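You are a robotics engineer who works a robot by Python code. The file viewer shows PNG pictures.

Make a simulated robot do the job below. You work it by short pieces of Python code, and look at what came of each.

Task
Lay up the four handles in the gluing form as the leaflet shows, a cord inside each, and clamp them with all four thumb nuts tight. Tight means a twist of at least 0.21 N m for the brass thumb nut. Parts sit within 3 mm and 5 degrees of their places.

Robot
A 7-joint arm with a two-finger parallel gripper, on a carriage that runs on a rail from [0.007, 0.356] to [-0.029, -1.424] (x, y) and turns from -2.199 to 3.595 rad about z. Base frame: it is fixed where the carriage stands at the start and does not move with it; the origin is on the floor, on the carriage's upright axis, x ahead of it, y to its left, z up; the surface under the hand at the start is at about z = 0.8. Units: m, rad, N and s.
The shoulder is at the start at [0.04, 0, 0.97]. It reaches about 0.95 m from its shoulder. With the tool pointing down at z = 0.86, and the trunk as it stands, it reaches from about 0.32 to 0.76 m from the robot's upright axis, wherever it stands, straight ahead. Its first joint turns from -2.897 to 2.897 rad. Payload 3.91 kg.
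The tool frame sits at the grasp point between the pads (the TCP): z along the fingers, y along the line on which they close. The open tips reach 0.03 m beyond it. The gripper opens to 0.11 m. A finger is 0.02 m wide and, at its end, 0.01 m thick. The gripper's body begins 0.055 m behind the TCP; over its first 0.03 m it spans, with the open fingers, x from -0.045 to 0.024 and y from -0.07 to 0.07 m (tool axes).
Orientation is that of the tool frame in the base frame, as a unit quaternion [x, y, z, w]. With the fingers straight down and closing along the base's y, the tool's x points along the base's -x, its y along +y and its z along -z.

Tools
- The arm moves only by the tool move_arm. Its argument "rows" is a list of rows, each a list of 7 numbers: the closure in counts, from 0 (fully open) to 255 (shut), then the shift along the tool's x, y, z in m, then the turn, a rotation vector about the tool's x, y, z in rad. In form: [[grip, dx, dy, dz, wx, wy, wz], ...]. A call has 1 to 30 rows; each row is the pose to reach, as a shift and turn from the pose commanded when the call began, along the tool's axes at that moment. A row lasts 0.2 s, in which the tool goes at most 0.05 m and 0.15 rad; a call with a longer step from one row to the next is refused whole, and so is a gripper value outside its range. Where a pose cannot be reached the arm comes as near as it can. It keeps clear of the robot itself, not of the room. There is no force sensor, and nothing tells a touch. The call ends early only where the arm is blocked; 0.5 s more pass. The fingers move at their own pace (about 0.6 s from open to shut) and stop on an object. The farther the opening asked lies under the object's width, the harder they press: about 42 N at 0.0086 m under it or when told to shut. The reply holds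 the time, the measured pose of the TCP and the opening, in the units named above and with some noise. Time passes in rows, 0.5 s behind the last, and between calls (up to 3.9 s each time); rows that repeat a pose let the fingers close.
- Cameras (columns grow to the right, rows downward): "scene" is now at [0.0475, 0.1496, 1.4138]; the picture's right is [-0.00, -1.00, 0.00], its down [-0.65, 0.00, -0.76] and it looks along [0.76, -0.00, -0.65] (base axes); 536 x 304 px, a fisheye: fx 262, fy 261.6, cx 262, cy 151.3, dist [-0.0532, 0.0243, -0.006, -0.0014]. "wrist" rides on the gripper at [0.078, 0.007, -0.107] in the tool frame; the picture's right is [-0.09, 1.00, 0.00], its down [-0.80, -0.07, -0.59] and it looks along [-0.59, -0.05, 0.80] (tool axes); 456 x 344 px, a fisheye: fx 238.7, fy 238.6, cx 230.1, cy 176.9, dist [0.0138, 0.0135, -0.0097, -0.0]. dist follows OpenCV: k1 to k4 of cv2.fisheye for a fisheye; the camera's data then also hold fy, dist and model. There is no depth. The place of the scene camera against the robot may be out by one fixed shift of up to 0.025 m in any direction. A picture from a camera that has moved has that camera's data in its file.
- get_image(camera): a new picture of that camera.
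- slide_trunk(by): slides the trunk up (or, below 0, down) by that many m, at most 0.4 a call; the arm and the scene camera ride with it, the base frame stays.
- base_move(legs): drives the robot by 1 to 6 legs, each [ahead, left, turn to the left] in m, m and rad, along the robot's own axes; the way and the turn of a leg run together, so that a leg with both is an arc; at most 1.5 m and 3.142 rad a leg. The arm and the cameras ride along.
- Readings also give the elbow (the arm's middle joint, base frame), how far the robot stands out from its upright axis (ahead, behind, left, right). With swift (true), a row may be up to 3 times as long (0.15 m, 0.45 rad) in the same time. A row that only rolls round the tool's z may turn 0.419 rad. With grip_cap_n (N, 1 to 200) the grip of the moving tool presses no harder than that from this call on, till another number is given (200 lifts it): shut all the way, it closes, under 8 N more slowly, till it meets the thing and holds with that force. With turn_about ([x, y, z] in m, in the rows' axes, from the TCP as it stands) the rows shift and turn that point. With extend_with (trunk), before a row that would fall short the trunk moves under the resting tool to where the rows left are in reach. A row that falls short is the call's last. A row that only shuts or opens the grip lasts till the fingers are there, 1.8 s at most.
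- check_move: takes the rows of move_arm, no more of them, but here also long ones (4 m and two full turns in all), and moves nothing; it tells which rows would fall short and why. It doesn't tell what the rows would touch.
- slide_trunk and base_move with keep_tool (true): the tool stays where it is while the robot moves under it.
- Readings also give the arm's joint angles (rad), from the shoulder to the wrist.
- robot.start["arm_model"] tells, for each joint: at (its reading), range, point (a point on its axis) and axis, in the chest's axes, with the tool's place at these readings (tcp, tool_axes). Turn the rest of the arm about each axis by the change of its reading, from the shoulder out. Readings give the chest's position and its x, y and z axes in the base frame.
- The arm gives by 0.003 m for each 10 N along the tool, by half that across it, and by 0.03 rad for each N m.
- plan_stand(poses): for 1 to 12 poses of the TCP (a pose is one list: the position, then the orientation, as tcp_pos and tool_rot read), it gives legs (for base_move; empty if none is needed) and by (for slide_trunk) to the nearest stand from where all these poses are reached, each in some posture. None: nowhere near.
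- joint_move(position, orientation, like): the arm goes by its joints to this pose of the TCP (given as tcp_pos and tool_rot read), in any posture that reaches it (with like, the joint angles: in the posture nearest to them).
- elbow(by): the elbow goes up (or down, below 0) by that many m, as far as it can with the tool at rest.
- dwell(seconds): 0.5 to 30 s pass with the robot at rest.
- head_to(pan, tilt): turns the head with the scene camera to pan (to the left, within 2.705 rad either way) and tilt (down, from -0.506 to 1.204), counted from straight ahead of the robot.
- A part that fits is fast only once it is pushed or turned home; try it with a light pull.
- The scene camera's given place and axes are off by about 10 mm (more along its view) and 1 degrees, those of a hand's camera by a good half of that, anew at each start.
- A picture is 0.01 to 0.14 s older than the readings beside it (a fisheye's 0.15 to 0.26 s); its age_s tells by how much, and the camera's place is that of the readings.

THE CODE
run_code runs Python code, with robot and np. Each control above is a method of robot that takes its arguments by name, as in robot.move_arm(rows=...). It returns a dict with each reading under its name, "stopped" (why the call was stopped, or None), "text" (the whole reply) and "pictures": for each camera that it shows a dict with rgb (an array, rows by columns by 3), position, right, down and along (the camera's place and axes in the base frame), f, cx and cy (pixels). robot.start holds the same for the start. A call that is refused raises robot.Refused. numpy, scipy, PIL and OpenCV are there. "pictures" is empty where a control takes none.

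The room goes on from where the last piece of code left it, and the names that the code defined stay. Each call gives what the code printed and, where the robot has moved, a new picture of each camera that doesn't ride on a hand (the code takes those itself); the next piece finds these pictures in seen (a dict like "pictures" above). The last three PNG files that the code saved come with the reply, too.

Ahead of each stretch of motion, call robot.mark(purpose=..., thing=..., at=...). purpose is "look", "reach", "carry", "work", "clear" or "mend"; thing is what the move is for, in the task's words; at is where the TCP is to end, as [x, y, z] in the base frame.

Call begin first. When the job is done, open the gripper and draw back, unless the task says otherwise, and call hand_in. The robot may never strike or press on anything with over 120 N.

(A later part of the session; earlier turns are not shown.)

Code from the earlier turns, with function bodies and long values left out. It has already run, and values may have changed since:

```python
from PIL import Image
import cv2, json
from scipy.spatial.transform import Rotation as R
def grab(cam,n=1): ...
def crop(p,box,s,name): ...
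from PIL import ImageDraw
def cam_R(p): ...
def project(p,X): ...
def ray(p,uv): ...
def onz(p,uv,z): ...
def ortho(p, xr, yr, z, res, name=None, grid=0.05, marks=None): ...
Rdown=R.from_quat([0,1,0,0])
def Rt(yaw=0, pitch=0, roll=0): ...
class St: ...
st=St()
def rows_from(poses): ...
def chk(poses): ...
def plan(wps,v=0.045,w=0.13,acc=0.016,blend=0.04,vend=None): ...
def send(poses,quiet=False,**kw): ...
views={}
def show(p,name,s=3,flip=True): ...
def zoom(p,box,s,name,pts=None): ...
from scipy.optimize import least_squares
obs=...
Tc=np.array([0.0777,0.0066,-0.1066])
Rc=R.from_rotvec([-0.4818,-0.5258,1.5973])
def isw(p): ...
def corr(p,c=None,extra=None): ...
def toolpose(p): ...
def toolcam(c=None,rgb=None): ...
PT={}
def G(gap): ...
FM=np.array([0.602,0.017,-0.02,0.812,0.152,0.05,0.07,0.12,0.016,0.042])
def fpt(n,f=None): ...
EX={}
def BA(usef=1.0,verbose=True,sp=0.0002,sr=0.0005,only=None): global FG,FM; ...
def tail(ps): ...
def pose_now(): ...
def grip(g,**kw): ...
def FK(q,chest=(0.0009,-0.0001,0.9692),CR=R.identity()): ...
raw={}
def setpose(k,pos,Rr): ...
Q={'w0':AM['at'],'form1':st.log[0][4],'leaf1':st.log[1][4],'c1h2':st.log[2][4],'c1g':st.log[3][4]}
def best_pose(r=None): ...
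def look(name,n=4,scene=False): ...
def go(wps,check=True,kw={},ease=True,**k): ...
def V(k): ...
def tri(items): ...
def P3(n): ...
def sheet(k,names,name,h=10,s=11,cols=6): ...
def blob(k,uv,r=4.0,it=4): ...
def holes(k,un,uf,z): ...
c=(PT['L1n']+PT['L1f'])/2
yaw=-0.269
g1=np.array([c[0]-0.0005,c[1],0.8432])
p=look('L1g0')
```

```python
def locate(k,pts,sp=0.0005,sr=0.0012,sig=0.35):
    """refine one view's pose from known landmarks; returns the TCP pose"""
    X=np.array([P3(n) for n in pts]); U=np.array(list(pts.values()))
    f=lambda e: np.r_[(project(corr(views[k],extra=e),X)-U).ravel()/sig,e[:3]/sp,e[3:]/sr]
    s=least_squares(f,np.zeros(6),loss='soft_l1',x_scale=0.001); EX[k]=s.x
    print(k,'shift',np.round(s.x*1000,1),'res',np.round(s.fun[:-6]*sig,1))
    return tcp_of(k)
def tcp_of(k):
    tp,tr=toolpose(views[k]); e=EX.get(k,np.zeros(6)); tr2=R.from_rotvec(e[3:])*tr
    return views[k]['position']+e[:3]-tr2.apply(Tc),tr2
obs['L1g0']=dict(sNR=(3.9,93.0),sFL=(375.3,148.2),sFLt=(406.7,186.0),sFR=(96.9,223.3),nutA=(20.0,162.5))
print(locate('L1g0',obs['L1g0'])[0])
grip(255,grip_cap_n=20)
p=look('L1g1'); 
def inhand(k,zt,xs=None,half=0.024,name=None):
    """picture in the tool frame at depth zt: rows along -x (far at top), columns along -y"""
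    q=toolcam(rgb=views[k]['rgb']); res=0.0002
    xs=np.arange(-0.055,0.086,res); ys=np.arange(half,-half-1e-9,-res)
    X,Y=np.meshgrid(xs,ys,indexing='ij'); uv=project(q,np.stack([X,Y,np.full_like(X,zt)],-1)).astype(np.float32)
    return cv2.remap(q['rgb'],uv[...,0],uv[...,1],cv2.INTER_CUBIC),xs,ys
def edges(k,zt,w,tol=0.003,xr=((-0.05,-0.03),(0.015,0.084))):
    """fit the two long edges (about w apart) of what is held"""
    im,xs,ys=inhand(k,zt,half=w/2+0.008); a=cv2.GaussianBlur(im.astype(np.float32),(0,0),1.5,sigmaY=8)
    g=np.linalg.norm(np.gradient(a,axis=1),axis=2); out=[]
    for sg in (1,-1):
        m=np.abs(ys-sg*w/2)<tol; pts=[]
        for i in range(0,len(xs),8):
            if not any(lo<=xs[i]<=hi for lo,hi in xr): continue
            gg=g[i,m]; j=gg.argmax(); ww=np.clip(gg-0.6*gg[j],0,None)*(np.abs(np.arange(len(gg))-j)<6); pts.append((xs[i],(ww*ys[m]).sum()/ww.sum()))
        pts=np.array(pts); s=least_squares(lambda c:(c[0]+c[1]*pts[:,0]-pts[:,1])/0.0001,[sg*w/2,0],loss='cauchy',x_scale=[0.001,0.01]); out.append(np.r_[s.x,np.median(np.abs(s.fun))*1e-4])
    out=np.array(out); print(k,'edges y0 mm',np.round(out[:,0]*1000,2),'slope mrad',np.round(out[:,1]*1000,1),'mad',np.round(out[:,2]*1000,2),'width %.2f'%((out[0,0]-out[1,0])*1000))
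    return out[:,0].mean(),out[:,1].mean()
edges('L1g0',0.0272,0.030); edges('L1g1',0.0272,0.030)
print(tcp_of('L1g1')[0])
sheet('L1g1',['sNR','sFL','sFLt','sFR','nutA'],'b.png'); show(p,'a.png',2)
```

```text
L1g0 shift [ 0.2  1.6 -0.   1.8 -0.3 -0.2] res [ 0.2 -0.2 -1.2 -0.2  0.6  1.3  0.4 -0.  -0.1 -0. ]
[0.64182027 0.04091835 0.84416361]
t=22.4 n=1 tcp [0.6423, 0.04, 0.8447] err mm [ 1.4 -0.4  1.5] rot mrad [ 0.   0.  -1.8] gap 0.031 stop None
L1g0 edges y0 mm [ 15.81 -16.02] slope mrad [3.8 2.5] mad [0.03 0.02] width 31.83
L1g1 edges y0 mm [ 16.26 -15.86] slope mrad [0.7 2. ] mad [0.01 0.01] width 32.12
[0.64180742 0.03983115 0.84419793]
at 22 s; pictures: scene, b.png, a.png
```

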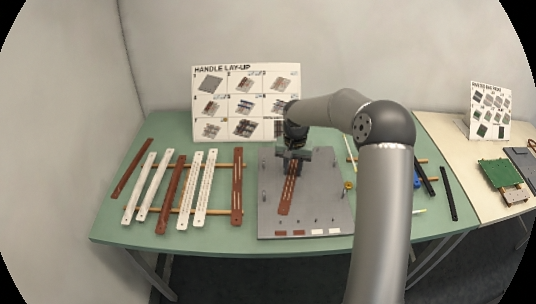

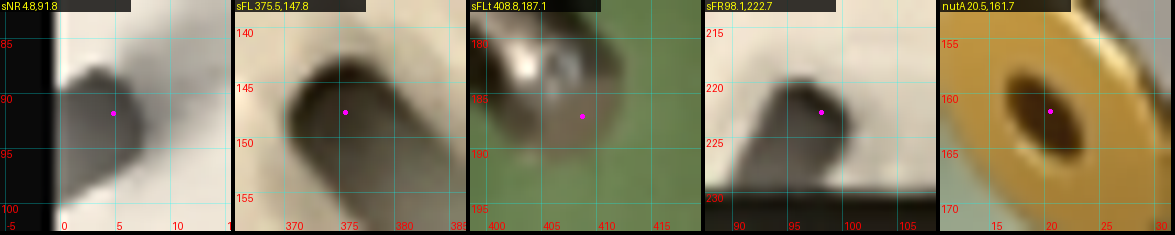

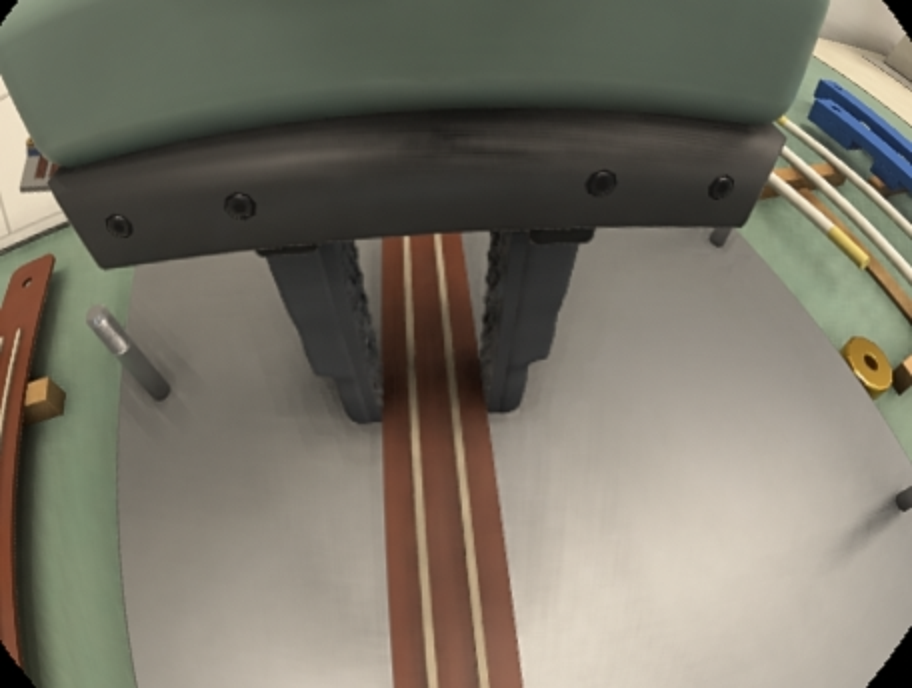

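```python
from scipy.ndimage import map_coordinates
def handmask(gap,held=None):
    q=toolcam(); m=np.zeros((344,456),np.uint8)
    cv2.fillPoly(m,[np.array([(0,262),(60,262),(82,226),(240,223),(400,207),(440,250),(456,250),(456,344),(0,344)])],1)
    boxes=[((-0.012,0.012),(s*(gap/2-0.001),s*(gap/2+0.013)),(0.0,0.031)) for s in(1,-1)]+[((-0.013,0.013),(s*(gap/2-0.001),s*(gap/2+0.021)),(-0.055,0.01)) for s in(1,-1)]
    for bx in boxes:
        P=np.array([[x,y,z] for x in bx[0] for y in bx[1] for z in np.linspace(*bx[2],4)]); cv2.fillConvexPoly(m,cv2.convexHull(project(q,P).round().astype(np.int32)),1)
    if held is not None:
        for x in np.arange(-0.09,0.12,0.01):
            P=np.array([[xx,y,z] for xx in(x,x+0.01) for y in(-held[0],held[0]) for z in held[1:]]); cv2.fillConvexPoly(m,cv2.convexHull(project(q,P).round().astype(np.int32)),1)
    yy,xx=np.mgrid[:344,:456]; m[np.hypot(xx-230,yy-177)>262]=1; m[:2]=1; m[:,:2]=1; m[:,-2:]=1
    return cv2.dilate(m,np.ones((3,3),np.uint8))
def edge_search(img,U,N,rng,mask=None,sign=0):
    ts=np.arange(-rng-0.5,rng+0.51,0.125); S=U[:,None,:]+ts[None,:,None]*N[:,None,:]
    prof=np.stack([map_coordinates(img[...,c],[S[...,1],S[...,0]],order=3,mode='nearest') for c in range(3)],-1)
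    g=prof[:,8:]-prof[:,:-8]; t=ts[4:-4]
    g=np.linalg.norm(g,axis=2) if sign==0 else sign*g.sum(2)/np.sqrt(3)
    j=g.argmax(1); ok=(j>0)&(j<len(t)-1); st_=g[np.arange(len(j)),j]
    if mask is not None:
        for tt in(-rng,0,rng):
            W=(U+tt*N).round().astype(int); ok&=(W[:,0]>=0)&(W[:,0]<mask.shape[1])&(W[:,1]>=0)&(W[:,1]<mask.shape[0]); W=np.clip(W,0,[mask.shape[1]-1,mask.shape[0]-1]); ok&=mask[W[:,1],W[:,0]]==0
    return t[j],st_,ok
def stud_pts(q,B,r,z0,z1,cap):
    h=(B-q['position'])[:2]; D=np.linalg.norm(h); h=np.r_[h/D,0]; t=np.array([-h[1],h[0],0]); ez=np.array([0,0,1.]); P=[];Nn=[]
    a=min(r/D,0.9)
    for s in(1,-1):
        n=s*t*np.sqrt(1-a*a)-h*a
        for z in np.linspace(z0,z1,9): P.append(B+r*n+z*ez); Nn.append(n)
    for ph in np.linspace(-1.2,1.2,11):
        n=cap*h*np.cos(ph)+t*np.sin(ph); P.append(B+r*n+(z1 if cap>0 else z0)*ez); Nn.append(n)
    return np.array(P),np.array(Nn)
def find_stud(k,n,held=None,r=0.004,dbg=None):
    q=V(k); img=q['rgb'].astype(np.float32); mask=handmask(q['gap'],held); top=n.endswith('t'); B=fpt(n.rstrip('t'))
    P,Nn=stud_pts(q,B,r,FM[9]-0.008,FM[9],1) if top else stud_pts(q,B,r,0.0,0.012,-1)
    U=project(q,P); N=project(q,P+0.0003*Nn)-U; N/=np.linalg.norm(N,axis=1)[:,None]
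    # normals of the side lines are square to the lines in the picture
    for s in (slice(0,9),slice(9,18)):
        d=U[s][-1]-U[s][0]; nn=np.array([-d[1],d[0]])/max(np.linalg.norm(d),1e-9); N[s]=nn*np.sign(nn@N[s][4])
    d=np.diff(U[18:],axis=0); d=np.r_[d[:1],(d[1:]+d[:-1])/2,d[-1:]]; nn=np.c_[-d[:,1],d[:,0]]; nn/=np.linalg.norm(nn,axis=1)[:,None]; N[18:]=nn*np.sign((nn*N[18:]).sum(1))[:,None]
    off=np.zeros(2)
    for rng in(3.5,2.0,1.5):
        t,s_,ok=edge_search(img,U+off,N,rng,mask,0 if top else 1); ok&=s_>8
        if ok[:9].sum()<2 or ok[9:18].sum()<2 or ok[18:].sum()<5: return None
        s=least_squares(lambda e:np.r_[(N[ok]@e[:2]+e[2]-t[ok])/0.2,e[2]/0.3],np.zeros(3),loss='cauchy'); off=off+s.x[:2]
    mad=np.median(np.abs(s.fun[:-1]))*0.2
    if mad>0.3: return None
    return tuple(np.round(project(q,fpt(n))+off,2))
def studs(k,held=None,names=('sNL','sNR','sFL','sFR','sNLt','sNRt','sFLt','sFRt')):
    o={n:find_stud(k,n,held) for n in names}; return {n:tuple(map(float,u)) for n,u in o.items() if u is not None}
for k in ('form1','c1h2','c1g','L1h','L1g0','w0'): print(k,{n:(u,obs[k].get(n)) for n,u in studs(k).items()})
def lane(i): return (fpt('F%d'%i)+fpt('N%d'%i))/2
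hold=dict(x=0.0004,y=0.0002,sl=0.0013)
def place_pose(c,yaw,z,hold):
    # tool pose that puts the held part's middle on c with its axis along yaw
    Rr=Rt(yaw+hold['sl']); p=np.array([c[0],c[1],z])-Rr.apply([hold['x'],hold['y'],0]); return p,Rr
tp,tR=place_pose(lane(2),FM[2],0.864,hold); print(tp)
robot.mark(purpose='carry',thing='brown lower strip to lane 2',at=[tp[0],tp[1],0.845])
go([(st.p+[0,0,0.04],st.R,255),(tp+[0,0,0.025],tR,255),(tp,tR,255,0.012)],blend=[0.015,0.015],v=0.03,w=0.09)
p=look('L1p',scene=True); show(p,'a.png'); edges('L1p',0.0272,0.032)
o=studs('L1p',(0.018,0.026,0.031)); a,A=locate('L1p',o,0.0008,0.0015); print(o,'off mm',np.round((a-tp)*1000,2),np.round((A*tR.inv()).as_rotvec()*1000,1))
crop(views['L1p_s'],(250,125,370,245),8,'b.png')
```

```text
form1 {'sNL': ((332.54, 78.56), (332.2, 78.3)), 'sNR': ((159.41, 87.05), (159.3, 86.7)), 'sFR': ((176.93, 169.6), (176.8, 170.0)), 'sNLt': ((346.34, 87.66), (345.9, 87.1)), 'sNRt': ((150.31, 96.32), (149.6, 96.3))}
c1h2 {'sFL': ((414.12, 34.08), (414.5, 33.9)), 'sFR': ((195.23, 89.44), (195.3, 89.5)), 'sFLt': ((442.84, 42.0), (442.6, 41.8)), 'sFRt': ((188.0, 105.84), (188.7, 105.0))}
c1g {'sFR': ((169.22, 65.16), (169.9, 64.1)), 'sFRt': ((144.55, 85.15), (143.1, 86.3))}
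L1h {'sNL': ((296.07, 56.25), (295.4, 56.2)), 'sNR': ((125.38, 105.38), (125.6, 105.3)), 'sNLt': ((306.57, 61.37), (306.1, 62.0)), 'sNRt': ((113.32, 117.13), (112.6, 117.6))}
L1g0 {'sFL': ((374.44, 148.02), (375.3, 148.2)), 'sFLt': ((407.48, 186.95), (406.7, 186.0))}
w0 {'sNR': ((402.25, 144.66), (402.4, 144.8))}
[0.60171831 0.03934459 0.864     ]
t=24.5 n=9 cmd [0.6017 0.0393 0.864 ] err mm [ 0.2  0.2 -0. ] mrad [0.  0.2 2.7] gap 0.0311
L1p edges y0 mm [ 16.28 -15.87] slope mrad [0.9 1.7] mad [0.01 0.02] width 32.14
L1p shift [ 0.8 -0.1 -1.1  0.4 -0.6 -0.2] res [-0.4 -0.   0.2 -0.1 -0.4  0.4  0.3  0.1  0.2 -0.1]
{'sNL': (374.91, 33.94), 'sNR': (38.36, 74.69), 'sFL': (345.97, 196.96), 'sFR': (97.52, 211.45), 'sNLt': (417.7, 44.34)} off mm [ 1.01  0.06 -1.05] [ 0.4 -0.5  2.6]
at 25 s; pictures: scene, a.png, b.png
```

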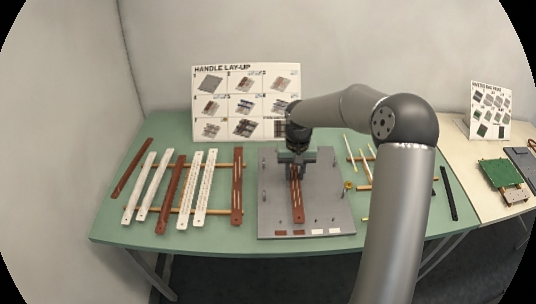

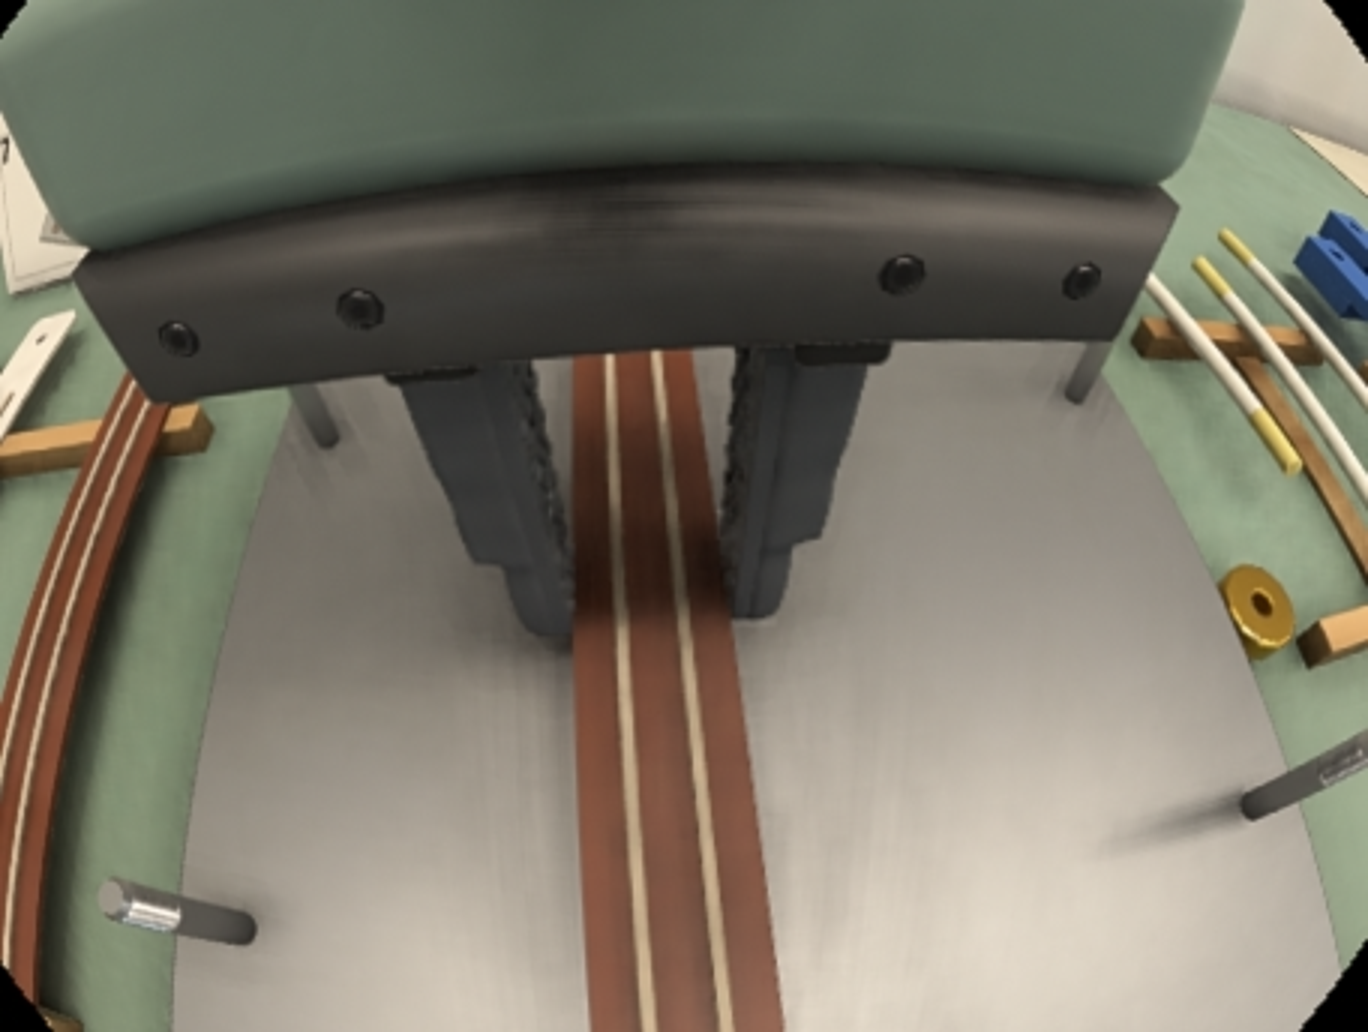

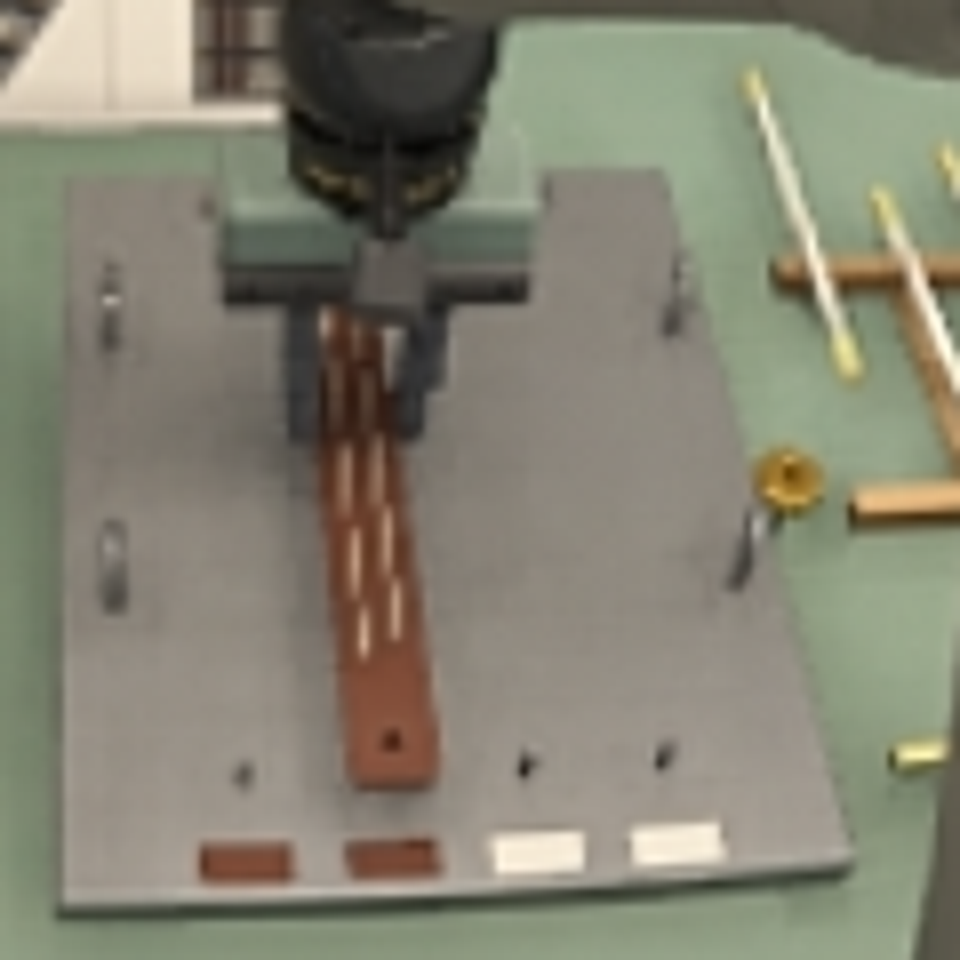

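```python
tgt=tp+[-0.0007,0,0]; tR2=R.from_rotvec([0,0,-0.0022])*tR
go([([tgt[0],tgt[1],0.858],tR2,255,0.005),([tgt[0],tgt[1],0.8445],tR2,255,0.005)],blend=0.002,ease=False)
p=look('L1d',scene=True); show(p,'a.png',2); edges('L1d',0.0272,0.032)
o=studs('L1d',(0.018,0.026,0.031)); a,A=locate('L1d',o,0.0008,0.0015); print('off mm',np.round((a-tp)*1000,2),a[2],np.round((A*tR.inv()).as_rotvec()*1000,1))
crop(views['L1d_s'],(250,125,370,245),8,'b.png')
```

```text
t=25.6 n=4 cmd [0.601  0.0393 0.8445] err mm [-0.3 -0.6  0.6] mrad [ 0.6 -2.2  5.7] gap 0.0311
L1d edges y0 mm [ 16.28 -15.88] slope mrad [0.6 2.2] mad [0.02 0.02] width 32.16
L1d shift [ 0.   0.4  2.4  0.2 -0.  -1.1] res [ 0.1  0.1 -0.1 -0.1]
off mm [ -1.01  -0.33 -16.49] 0.8475063486676708 [ 0.8 -2.2  2.5]
at 26 s; pictures: scene, a.png, b.png
```

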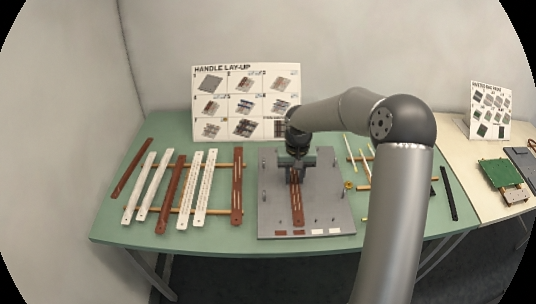

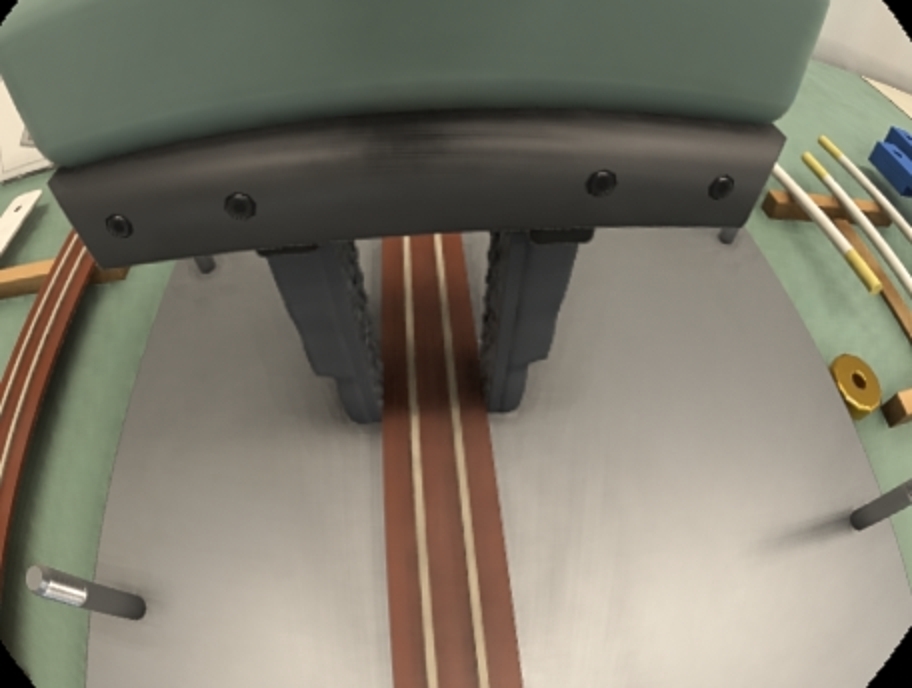

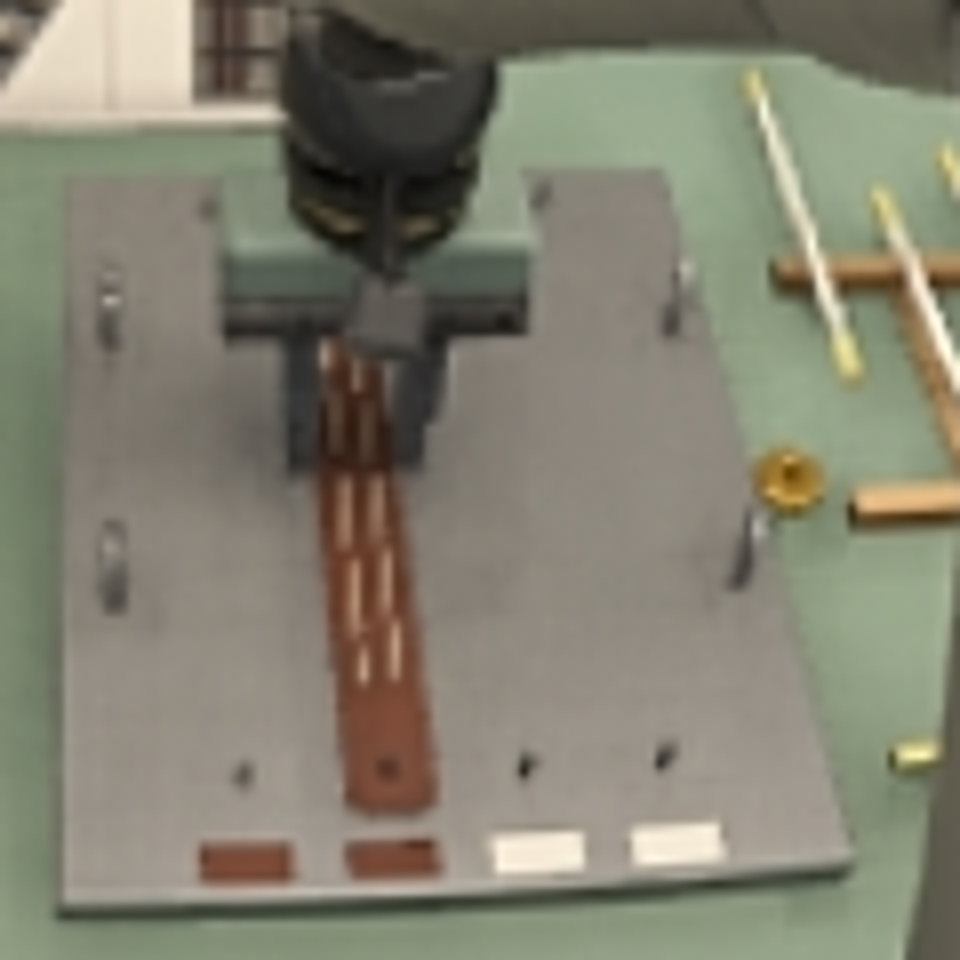

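```python
robot.mark(purpose='clear',thing='brown lower strip in lane 2',at=[0.6,0.04,0.9])
grip(G(0.043))
robot.mark(purpose='reach',thing='second brown lower strip',at=[0.616,0.219,0.84])
go([(st.p+[0,0,0.06],st.R,G(0.043)),([0.545,0.21,1.0],Rt(0.0),G(0.055))],blend=0.04)
p=look('L2h',6,scene=True); show(p,'a.png')
o=studs('L2h'); print(o)
PT['L2f']=np.array([0.768,0.222,0.8167]); PT['L4n']=np.array([0.444,0.372,0.8167]); PT['U1n']=np.array([0.427,0.435,0.8167])
sheet('L2h',['N1','N2','N2t','N3','N4','F1','F2','F2t','F3','F4','L2n','L2f','L3n','L3f','L4n','L4f','U1n','U1f'],'b.png')
ortho(V('L2h'),(0.40,0.82),(-0.1,0.55),0.8167,0.0004,'c.png',marks=list(PT.values()))
```

```text
t=26.2 n=1 tcp [0.6012, 0.038, 0.8454] err mm [ 0.2 -1.3  0.9] rot mrad [-0.  -2.  -0.3] gap 0.0431 stop None
t=28.8 n=11 cmd [0.545 0.21  1.   ] err mm [ 1.3 -0.4 -0.7] mrad [ 0.9 -2.9  0. ] gap 0.0555
{'sNL': (172.7, 81.6), 'sNR': (32.47, 110.91), 'sFR': (64.08, 181.44), 'sNLt': (164.96, 90.48), 'sFRt': (52.42, 195.8)}
at 29 s; pictures: scene, a.png, b.png, c.png
```

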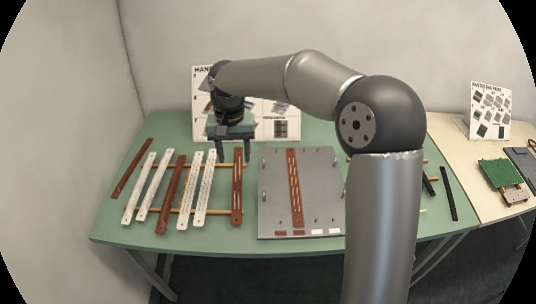

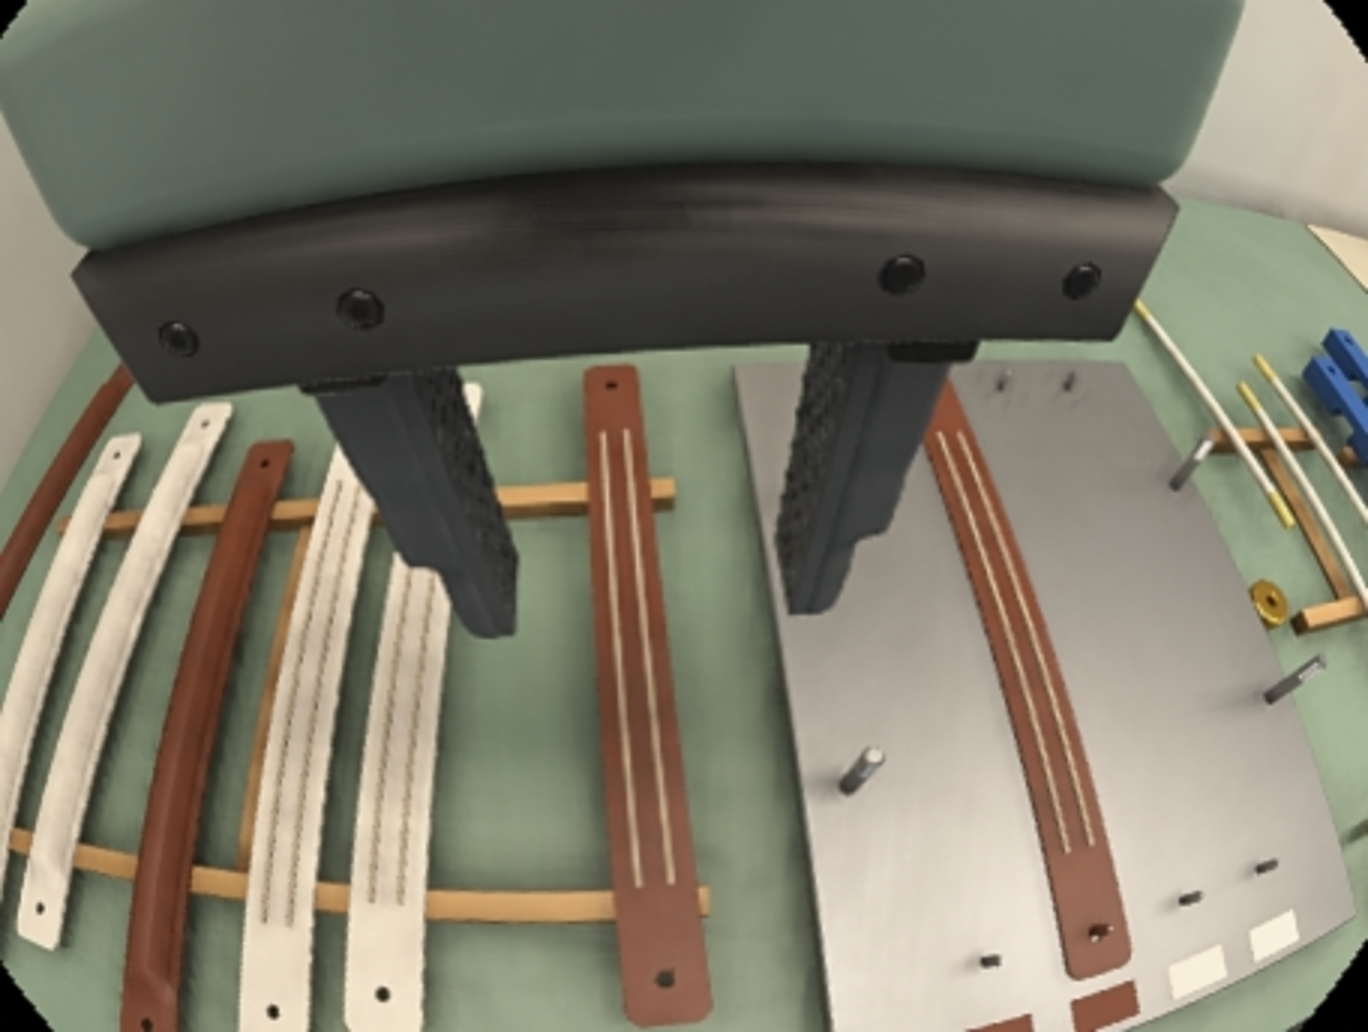

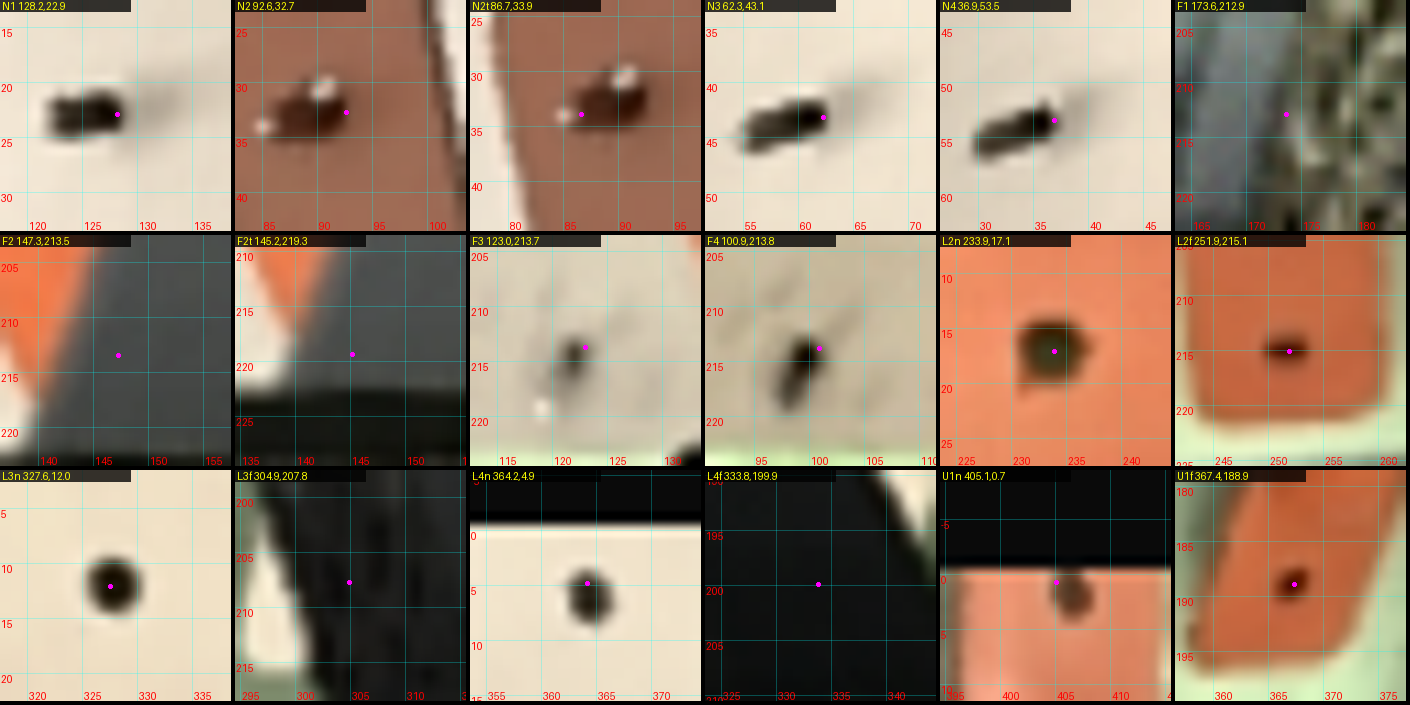

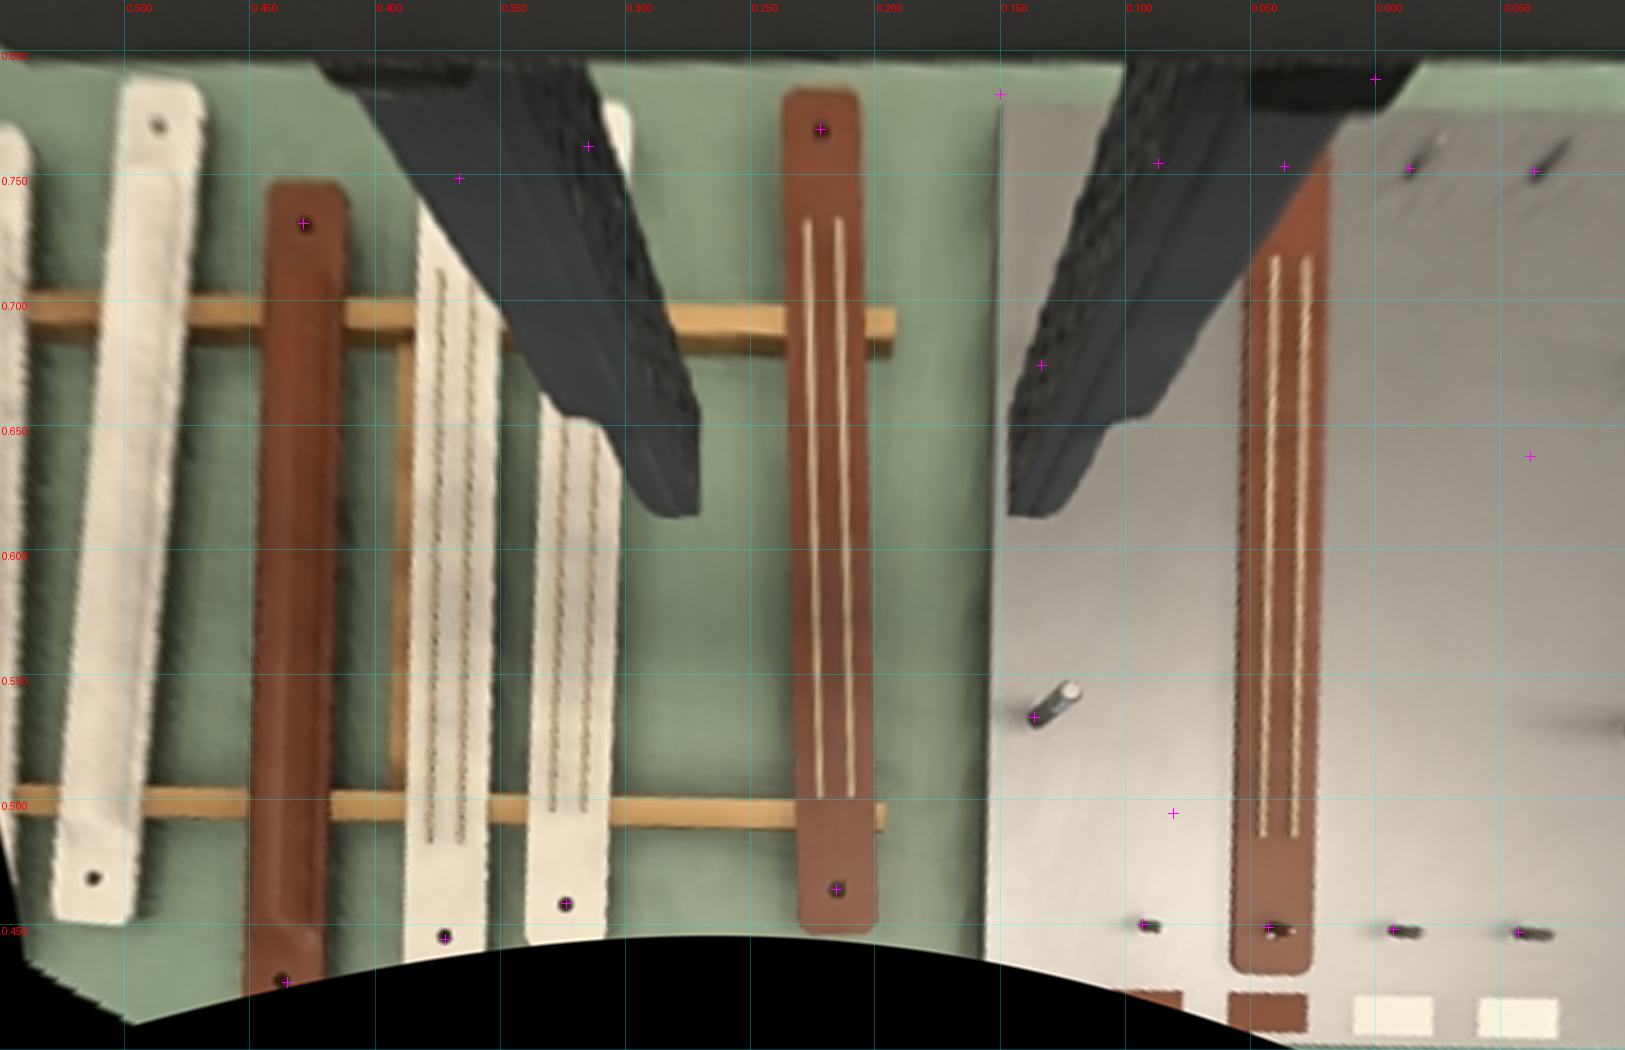

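```python
k='L2h'
obs[k]=dict(N1=(126.8,22.7),N3=(60.9,43.3),N4=(35.6,53.6),N2t=(85.0,34.0),F3=(122.0,214.0),F3t=(119.1,219.2),F4=(99.8,214.2))
for n,u,r in (('L2n',(233.7,17.1),4.2),('L2f',(251.6,215.1),3.2),('L3n',(327.9,12),4),('L4n',(364.4,6),4),('U1f',(367.2,188.9),3),('U2n',(442,40.5),3.6),('U2f',(387,202.3),3),('U3f',(416.3,191.8),2.8),('nutA',(31.5,143),3)):
    obs[k][n]=tuple(blob(k,u,r).round(2)); print(n,obs[k][n])
obs['s0'].update(L2f=(237.9,149.9),L4n=(181.5,223.9),U2n=(140.8,215.1),U1n=(159.8,227.3),U3n=(125.8,219.1))
obs['form1']['U2f']=(446.2,189.3)
obs['L1p']={}; obs['c1over']={}
obs['L1g0']['L2f']=tuple(blob('L1g0',(441.5,202.3),3.5).round(2))
obs['L1p']['L3f']=tuple(blob('L1p',(434.5,173.5),3).round(2)) if False else tuple(blob('L1p',(455-41/3+0.33,343-339/3+0.33),3).round(2))
for k in ('form1','c1h2','c1g','L1h','L1g0','w0','L2h','L1p','c1over'):
    o=studs(k,(0.018,0.026,0.031) if k=='L1p' else None); obs[k].update({n:u for n,u in o.items() if not n.endswith('t') or n not in obs[k]})
for k in ('L1p','c1over'): obs[k]['nutA']=tuple(blob(k,project(V(k),PT['nutA']),6.5 if k=='L1p' else 8).round(2)); print(k,obs[k])
obs['c1over']['b2n']=tuple(blob('c1over',project(V('c1over'),PT['b2n']),7).round(2))
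for n in ('U3n','U3f','U1n'): PT.pop(n,None)
BA(1.0,True,sp=0.0006,sr=0.0012,only=['L2n','L2f','L3n','L3f','L4n','L4f','U1f','U2n','U2f','nutA'])
for a in ('L1','L2','L3','L4','U2'): d=PT[a+'f']-PT[a+'n']; print(a,np.linalg.norm(d),np.arctan2(d[1],d[0]),(PT[a+'f']+PT[a+'n'])/2)
```

```text
L2n (np.float64(233.66), np.float64(16.98))
L2f (np.float64(251.72), np.float64(214.99))
L3n (np.float64(327.89), np.float64(12.01))
L4n (np.float64(364.41), np.float64(6.15))
U1f (np.float64(367.19), np.float64(188.92))
U2n (np.float64(442.06), np.float64(40.65))
U2f (np.float64(387.07), np.float64(202.07))
U3f (np.float64(416.48), np.float64(191.67))
nutA (np.float64(31.67), np.float64(143.24))
L1p {'L3f': (np.float64(441.93), np.float64(230.27)), 'sNL': (374.93, 33.95), 'sNR': (38.35, 74.73), 'sFL': (345.96, 196.94), 'sFR': (97.51, 211.44), 'sNLt': (417.8, 44.38), 'nutA': (np.float64(34.84), np.float64(142.11))}
c1over {'sFR': (381.41, 160.44), 'nutA': (np.float64(364.05), np.float64(57.24))}
cost 80.6 w [-5.4 -0.3  4.1 -4.5  0.2 -1.6] sd [0.2 0.5 1.1 1.2 1.2 1.2]
s [  8.6 -11.4  -9.9  -4.5   3.7  24.8]
form [ 0.6005  0.0145 -0.0195  0.8154  0.1519  0.0501  0.0701  0.1203  0.0145  0.044 ] sd [0.6 0.4 1.3 1.1 0.2 0.1 0.1 0.2 0.2 0.2]
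cam in tool [ 0.076   0.001  -0.1031] FG [0.0095 0.0012 0.0296] finger res max 0.66
  form1 rms 0.18 [ 0.  -1.1  0.  -0.4  1.2 -0.6] {}
  w0 rms 0.22 [ 0.2  0.1  0.1  0.2 -0.3  0.2] {}
  leaf1 rms 0.35 [-0.6 -0.3  0.2 -0.7  0.4 -0.9] {'cFR': [-0.9, 0.2]}
  s0 rms 0.20 [-0.  -0.   0.   0.   0.  -0.1] {}
  c1h2 rms 0.19 [-0.4 -0.1  0.4  0.5 -0.8  3. ] {}
  c1g rms 0.14 [ 0.2  0.4 -0.3 -0.5 -0.4 -1.2] {}
  L1h rms 0.16 [-0.2  0.1  0.4 -0.1 -0.1 -0.1] {}
  L1g0 rms 0.14 [0.1 1.7 0.5 0.4 0.2 0.5] {}
  L2h rms 0.36 [ 0.1  0.4 -0.4  0.7 -0.1  0.2] {'sNLt': [-0.8, 0.9], 'sFRt': [-0.4, 1.7]}
  L1p rms 0.13 [ 0.8 -0.3 -0.6 -0.  -0.4 -0.1] {}
  c1over rms 0.05 [-0.2 -0.3 -0.4 -0.2  0.2  0. ] {}
L2n [0.4643 0.2157 0.8165] [0.8 0.6 1.5]
L2f [0.7679 0.2226 0.8171] [1.3 0.8 1.4]
L3n [0.4583 0.3242 0.8171] [0.9 1.  1.7]
L3f [0.7603 0.3146 0.8175] [1.6 1.5 1.7]
L4n [0.4455 0.3733 0.8161] [1.  1.2 2. ]
L4f [0.7483 0.3665 0.817 ] [2.1 2.  2.4]
U1f [0.7303 0.4292 0.8169] [1.8 1.8 2. ]
U2n [0.4685 0.5129 0.8176] [1.1 1.9 2.1]
U2f [0.77   0.4885 0.8166] [2.9 3.1 2.9]
nutA [ 0.5822 -0.1405  0.8149] [0.6 0.4 1.1]
L1 0.3037984304767458 -0.2675208481050234 [0.6410148  0.04035017 0.81754791]
L2 0.30368826073886923 0.02264453487841077 [0.61611737 0.21917609 0.81682265]
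L3 0.30221415358991854 -0.03184579758103975 [0.60930863 0.31940207 0.81729218]
L4 0.3029399365040359 -0.022337804213097546 [0.59690485 0.36988381 0.81659548]
U2 0.30251310534748527 -0.08089366157567728 [0.6192437  0.50068709 0.8170931 ]
at 29 s; pictures: none, as the robot has not moved
```

```python
def visible(k,X,held=None,m=3):
    u=project(V(k),X); mk=handmask(views[k]['gap'],held)
    if not(m<=u[0]<456-m and m<=u[1]<344-m): return None
    i,j=int(round(u[1])),int(round(u[0]))
    return u if mk[max(i-m,0):i+m+1,max(j-m,0):j+m+1].max()==0 else None
def holemarks(k,names,held=None,dia=0.007):
    o={}
    for n in names:
        u=visible(k,PT[n],held,4)
        if u is None: continue
        r=0.5*dia*240/np.linalg.norm(PT[n]-V(k)['position'])+1.6
        b=blob(k,u,r,6)
        if np.linalg.norm(b-u)<3.5: o[n]=tuple(map(float,b.round(2)))
    return o
def part(a):
    d=PT[a+'f']-PT[a+'n']; return (PT[a+'f']+PT[a+'n'])/2,np.arctan2(d[1],d[0])
def in_hand(k,c,tcp,w,zt):
    y,sl=edges(k,zt,w); x=tcp[1].inv().apply(c-tcp[0])[0]
    print('hold x %.2f y %.2f mm, slope %.1f mrad; tcp'%(x*1000,y*1000,sl*1000),np.round(tcp[0],4)); return dict(x=x,y=y,sl=sl)
HS=(0.018,0.022,0.031)
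c,yaw=part('L2'); g1=np.array([c[0],c[1],0.8418])
go([(g1+[0,0,0.05],Rt(yaw),G(0.046)),(g1,Rt(yaw),G(0.046),0.012)],blend=0.03)
p=look('L2g0'); y,sl=edges('L2g0',0.0255,0.032)
assert abs(y)<0.003
grip(255,grip_cap_n=20)
p=look('L2g1'); show(p,'a.png',2)
o=studs('L2g1',HS); o.update(holemarks('L2g1',['L3f','L4f','U1f','U2f','L3n','L4n'],HS)); print(o)
hold=in_hand('L2g1',c,locate('L2g1',o,0.0008,0.0015),0.032,0.0255)
```

```text
t=31.3 n=10 cmd [0.6161 0.2192 0.8418] err mm [0.3 0.1 0.5] mrad [ 1.1  2.5 -0.7] gap 0.0462
L2g0 edges y0 mm [ 16.56 -15.62] slope mrad [ 1.6 -0.7] mad [0.06 0.02] width 32.18
t=32.6 n=1 tcp [0.6143, 0.219, 0.8417] err mm [-1.8 -0.2 -0.1] rot mrad [ 2.   4.  -0.6] gap 0.0311 stop None
{'sNL': (83.56, 37.24), 'sNLt': (32.25, 50.8)}
L2g1 shift [ 0.7  0.2 -0.3  0.1 -0.2  0.1] res [-0.  -0.   0.1  0. ]
L2g1 edges y0 mm [ 16.27 -15.99] slope mrad [-1.8 -1. ] mad [0.02 0.02] width 32.26
hold x -0.35 y 0.14 mm, slope -1.4 mrad; tcp [0.6158 0.2194 0.8421]
at 33 s; pictures: scene, a.png
```

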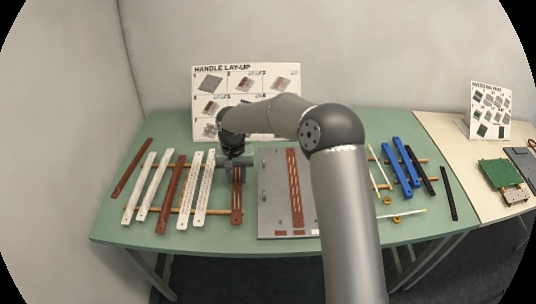

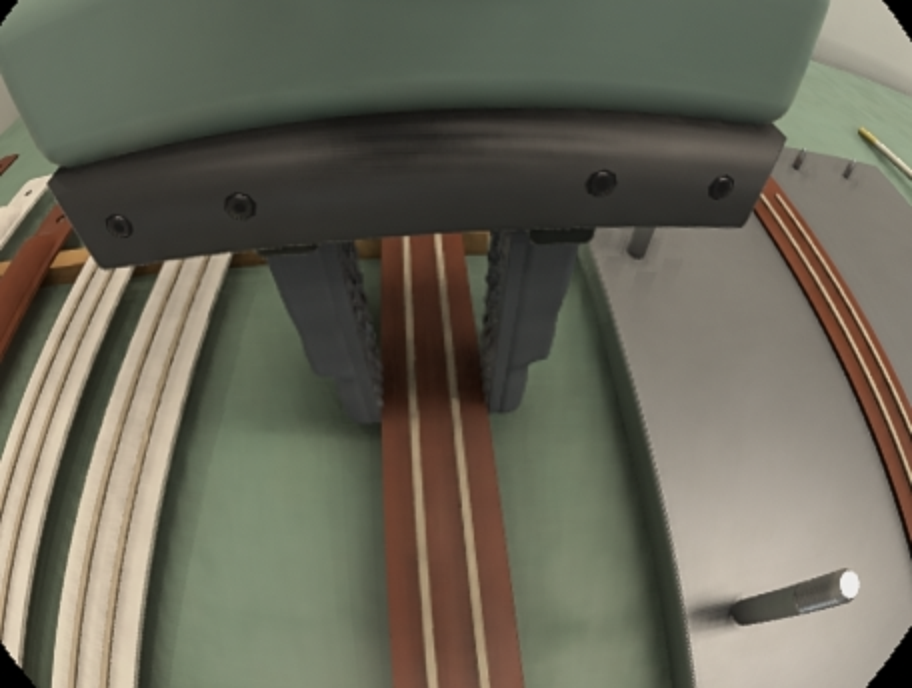

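```python
def carry_strip(k,i,hold,zt,what,zc=0.903,zp=0.862,held=HS,w=0.032):
    tp,tR=place_pose(lane(i),FM[2],zp,hold)
    robot.mark(purpose='carry',thing=what,at=[tp[0],tp[1],0.845])
    go([([st.p[0],st.p[1],zc],st.R,255),([tp[0],tp[1],zc],tR,255),(tp,tR,255,0.014)],blend=[0.025,0.025],v=0.04)
    p=look(k,scene=True); y,sl=edges(k,zt,w); hold=dict(hold,y=y,sl=sl); tp,tR=place_pose(lane(i),FM[2],zp,hold)
    o=studs(k,held); a,A=locate(k,o,0.0008,0.0015); off=a-tp; ro=(A*tR.inv()).as_rotvec()
    print(list(o),'off mm',np.round(off*1000,2),'mrad',np.round(ro*1000,1)); return off,ro
def lower(k,off,ro,z,zt,gain=0.7,held=HS,w=0.032):
    tgt=st.p-gain*off; tR2=R.from_rotvec([0,0,-gain*ro[2]])*st.R
    go([([tgt[0],tgt[1],st.p[2]-0.004],tR2,255,0.005),([tgt[0],tgt[1],z],tR2,255,0.005)],blend=0.002)
    p=look(k,scene=True); edges(k,zt,w); o=studs(k,held)
    if o: a,A=locate(k,o,0.0008,0.0015); print('tcp',np.round(a,4),np.round((A*Rt(FM[2]).inv()).as_rotvec()*1000,1))
    show(p,'a.png',2); crop(views[k+'_s'],(250,125,370,245),7,'b.png')
off,ro=carry_strip('L2p',1,hold,0.025,'second brown lower strip to lane 1')
assert np.abs(off[:2]).max()<0.0025 and abs(ro[2])<0.008
lower('L2d',off,ro,0.8447,0.025)
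```

```text
t=34.9 n=11 cmd [0.6017 0.0894 0.862 ] err mm [-1.   0.2 -0. ] mrad [ 2.9 -2.4 -1.1] gap 0.031
L2p edges y0 mm [ 16.14 -15.88] slope mrad [-1.2  0.4] mad [0.01 0.02] width 32.02
L2p shift [ 0.  -0.2  0.1 -0.2  0.  -0.6] res [-0.3  0.  -0.2  0.2  0.2  0.   0.1 -0.4]
['sNL', 'sFR', 'sNLt', 'sFRt'] off mm [-0.95 -0.02  0.08] mrad [ 2.6 -2.3 -2.8]
t=36.4 n=6 cmd [0.6023 0.0894 0.8447] err mm [ 0.2 -0.1  0.7] mrad [ 3.5 -2.  -2.9] gap 0.031
L2d edges y0 mm [ 16.14 -15.9 ] slope mrad [-1.2  0.9] mad [0.01 0.02] width 32.04
L2d shift [-0.2 -0.  -0.3  0.1  0.2  0.1] res [-0.2  0.1  0.1 -0.1  0.1 -0. ]
tcp [0.6023 0.0894 0.8451] [ 3.6 -1.8 -2.2]
at 36 s; pictures: scene, a.png, b.png
```

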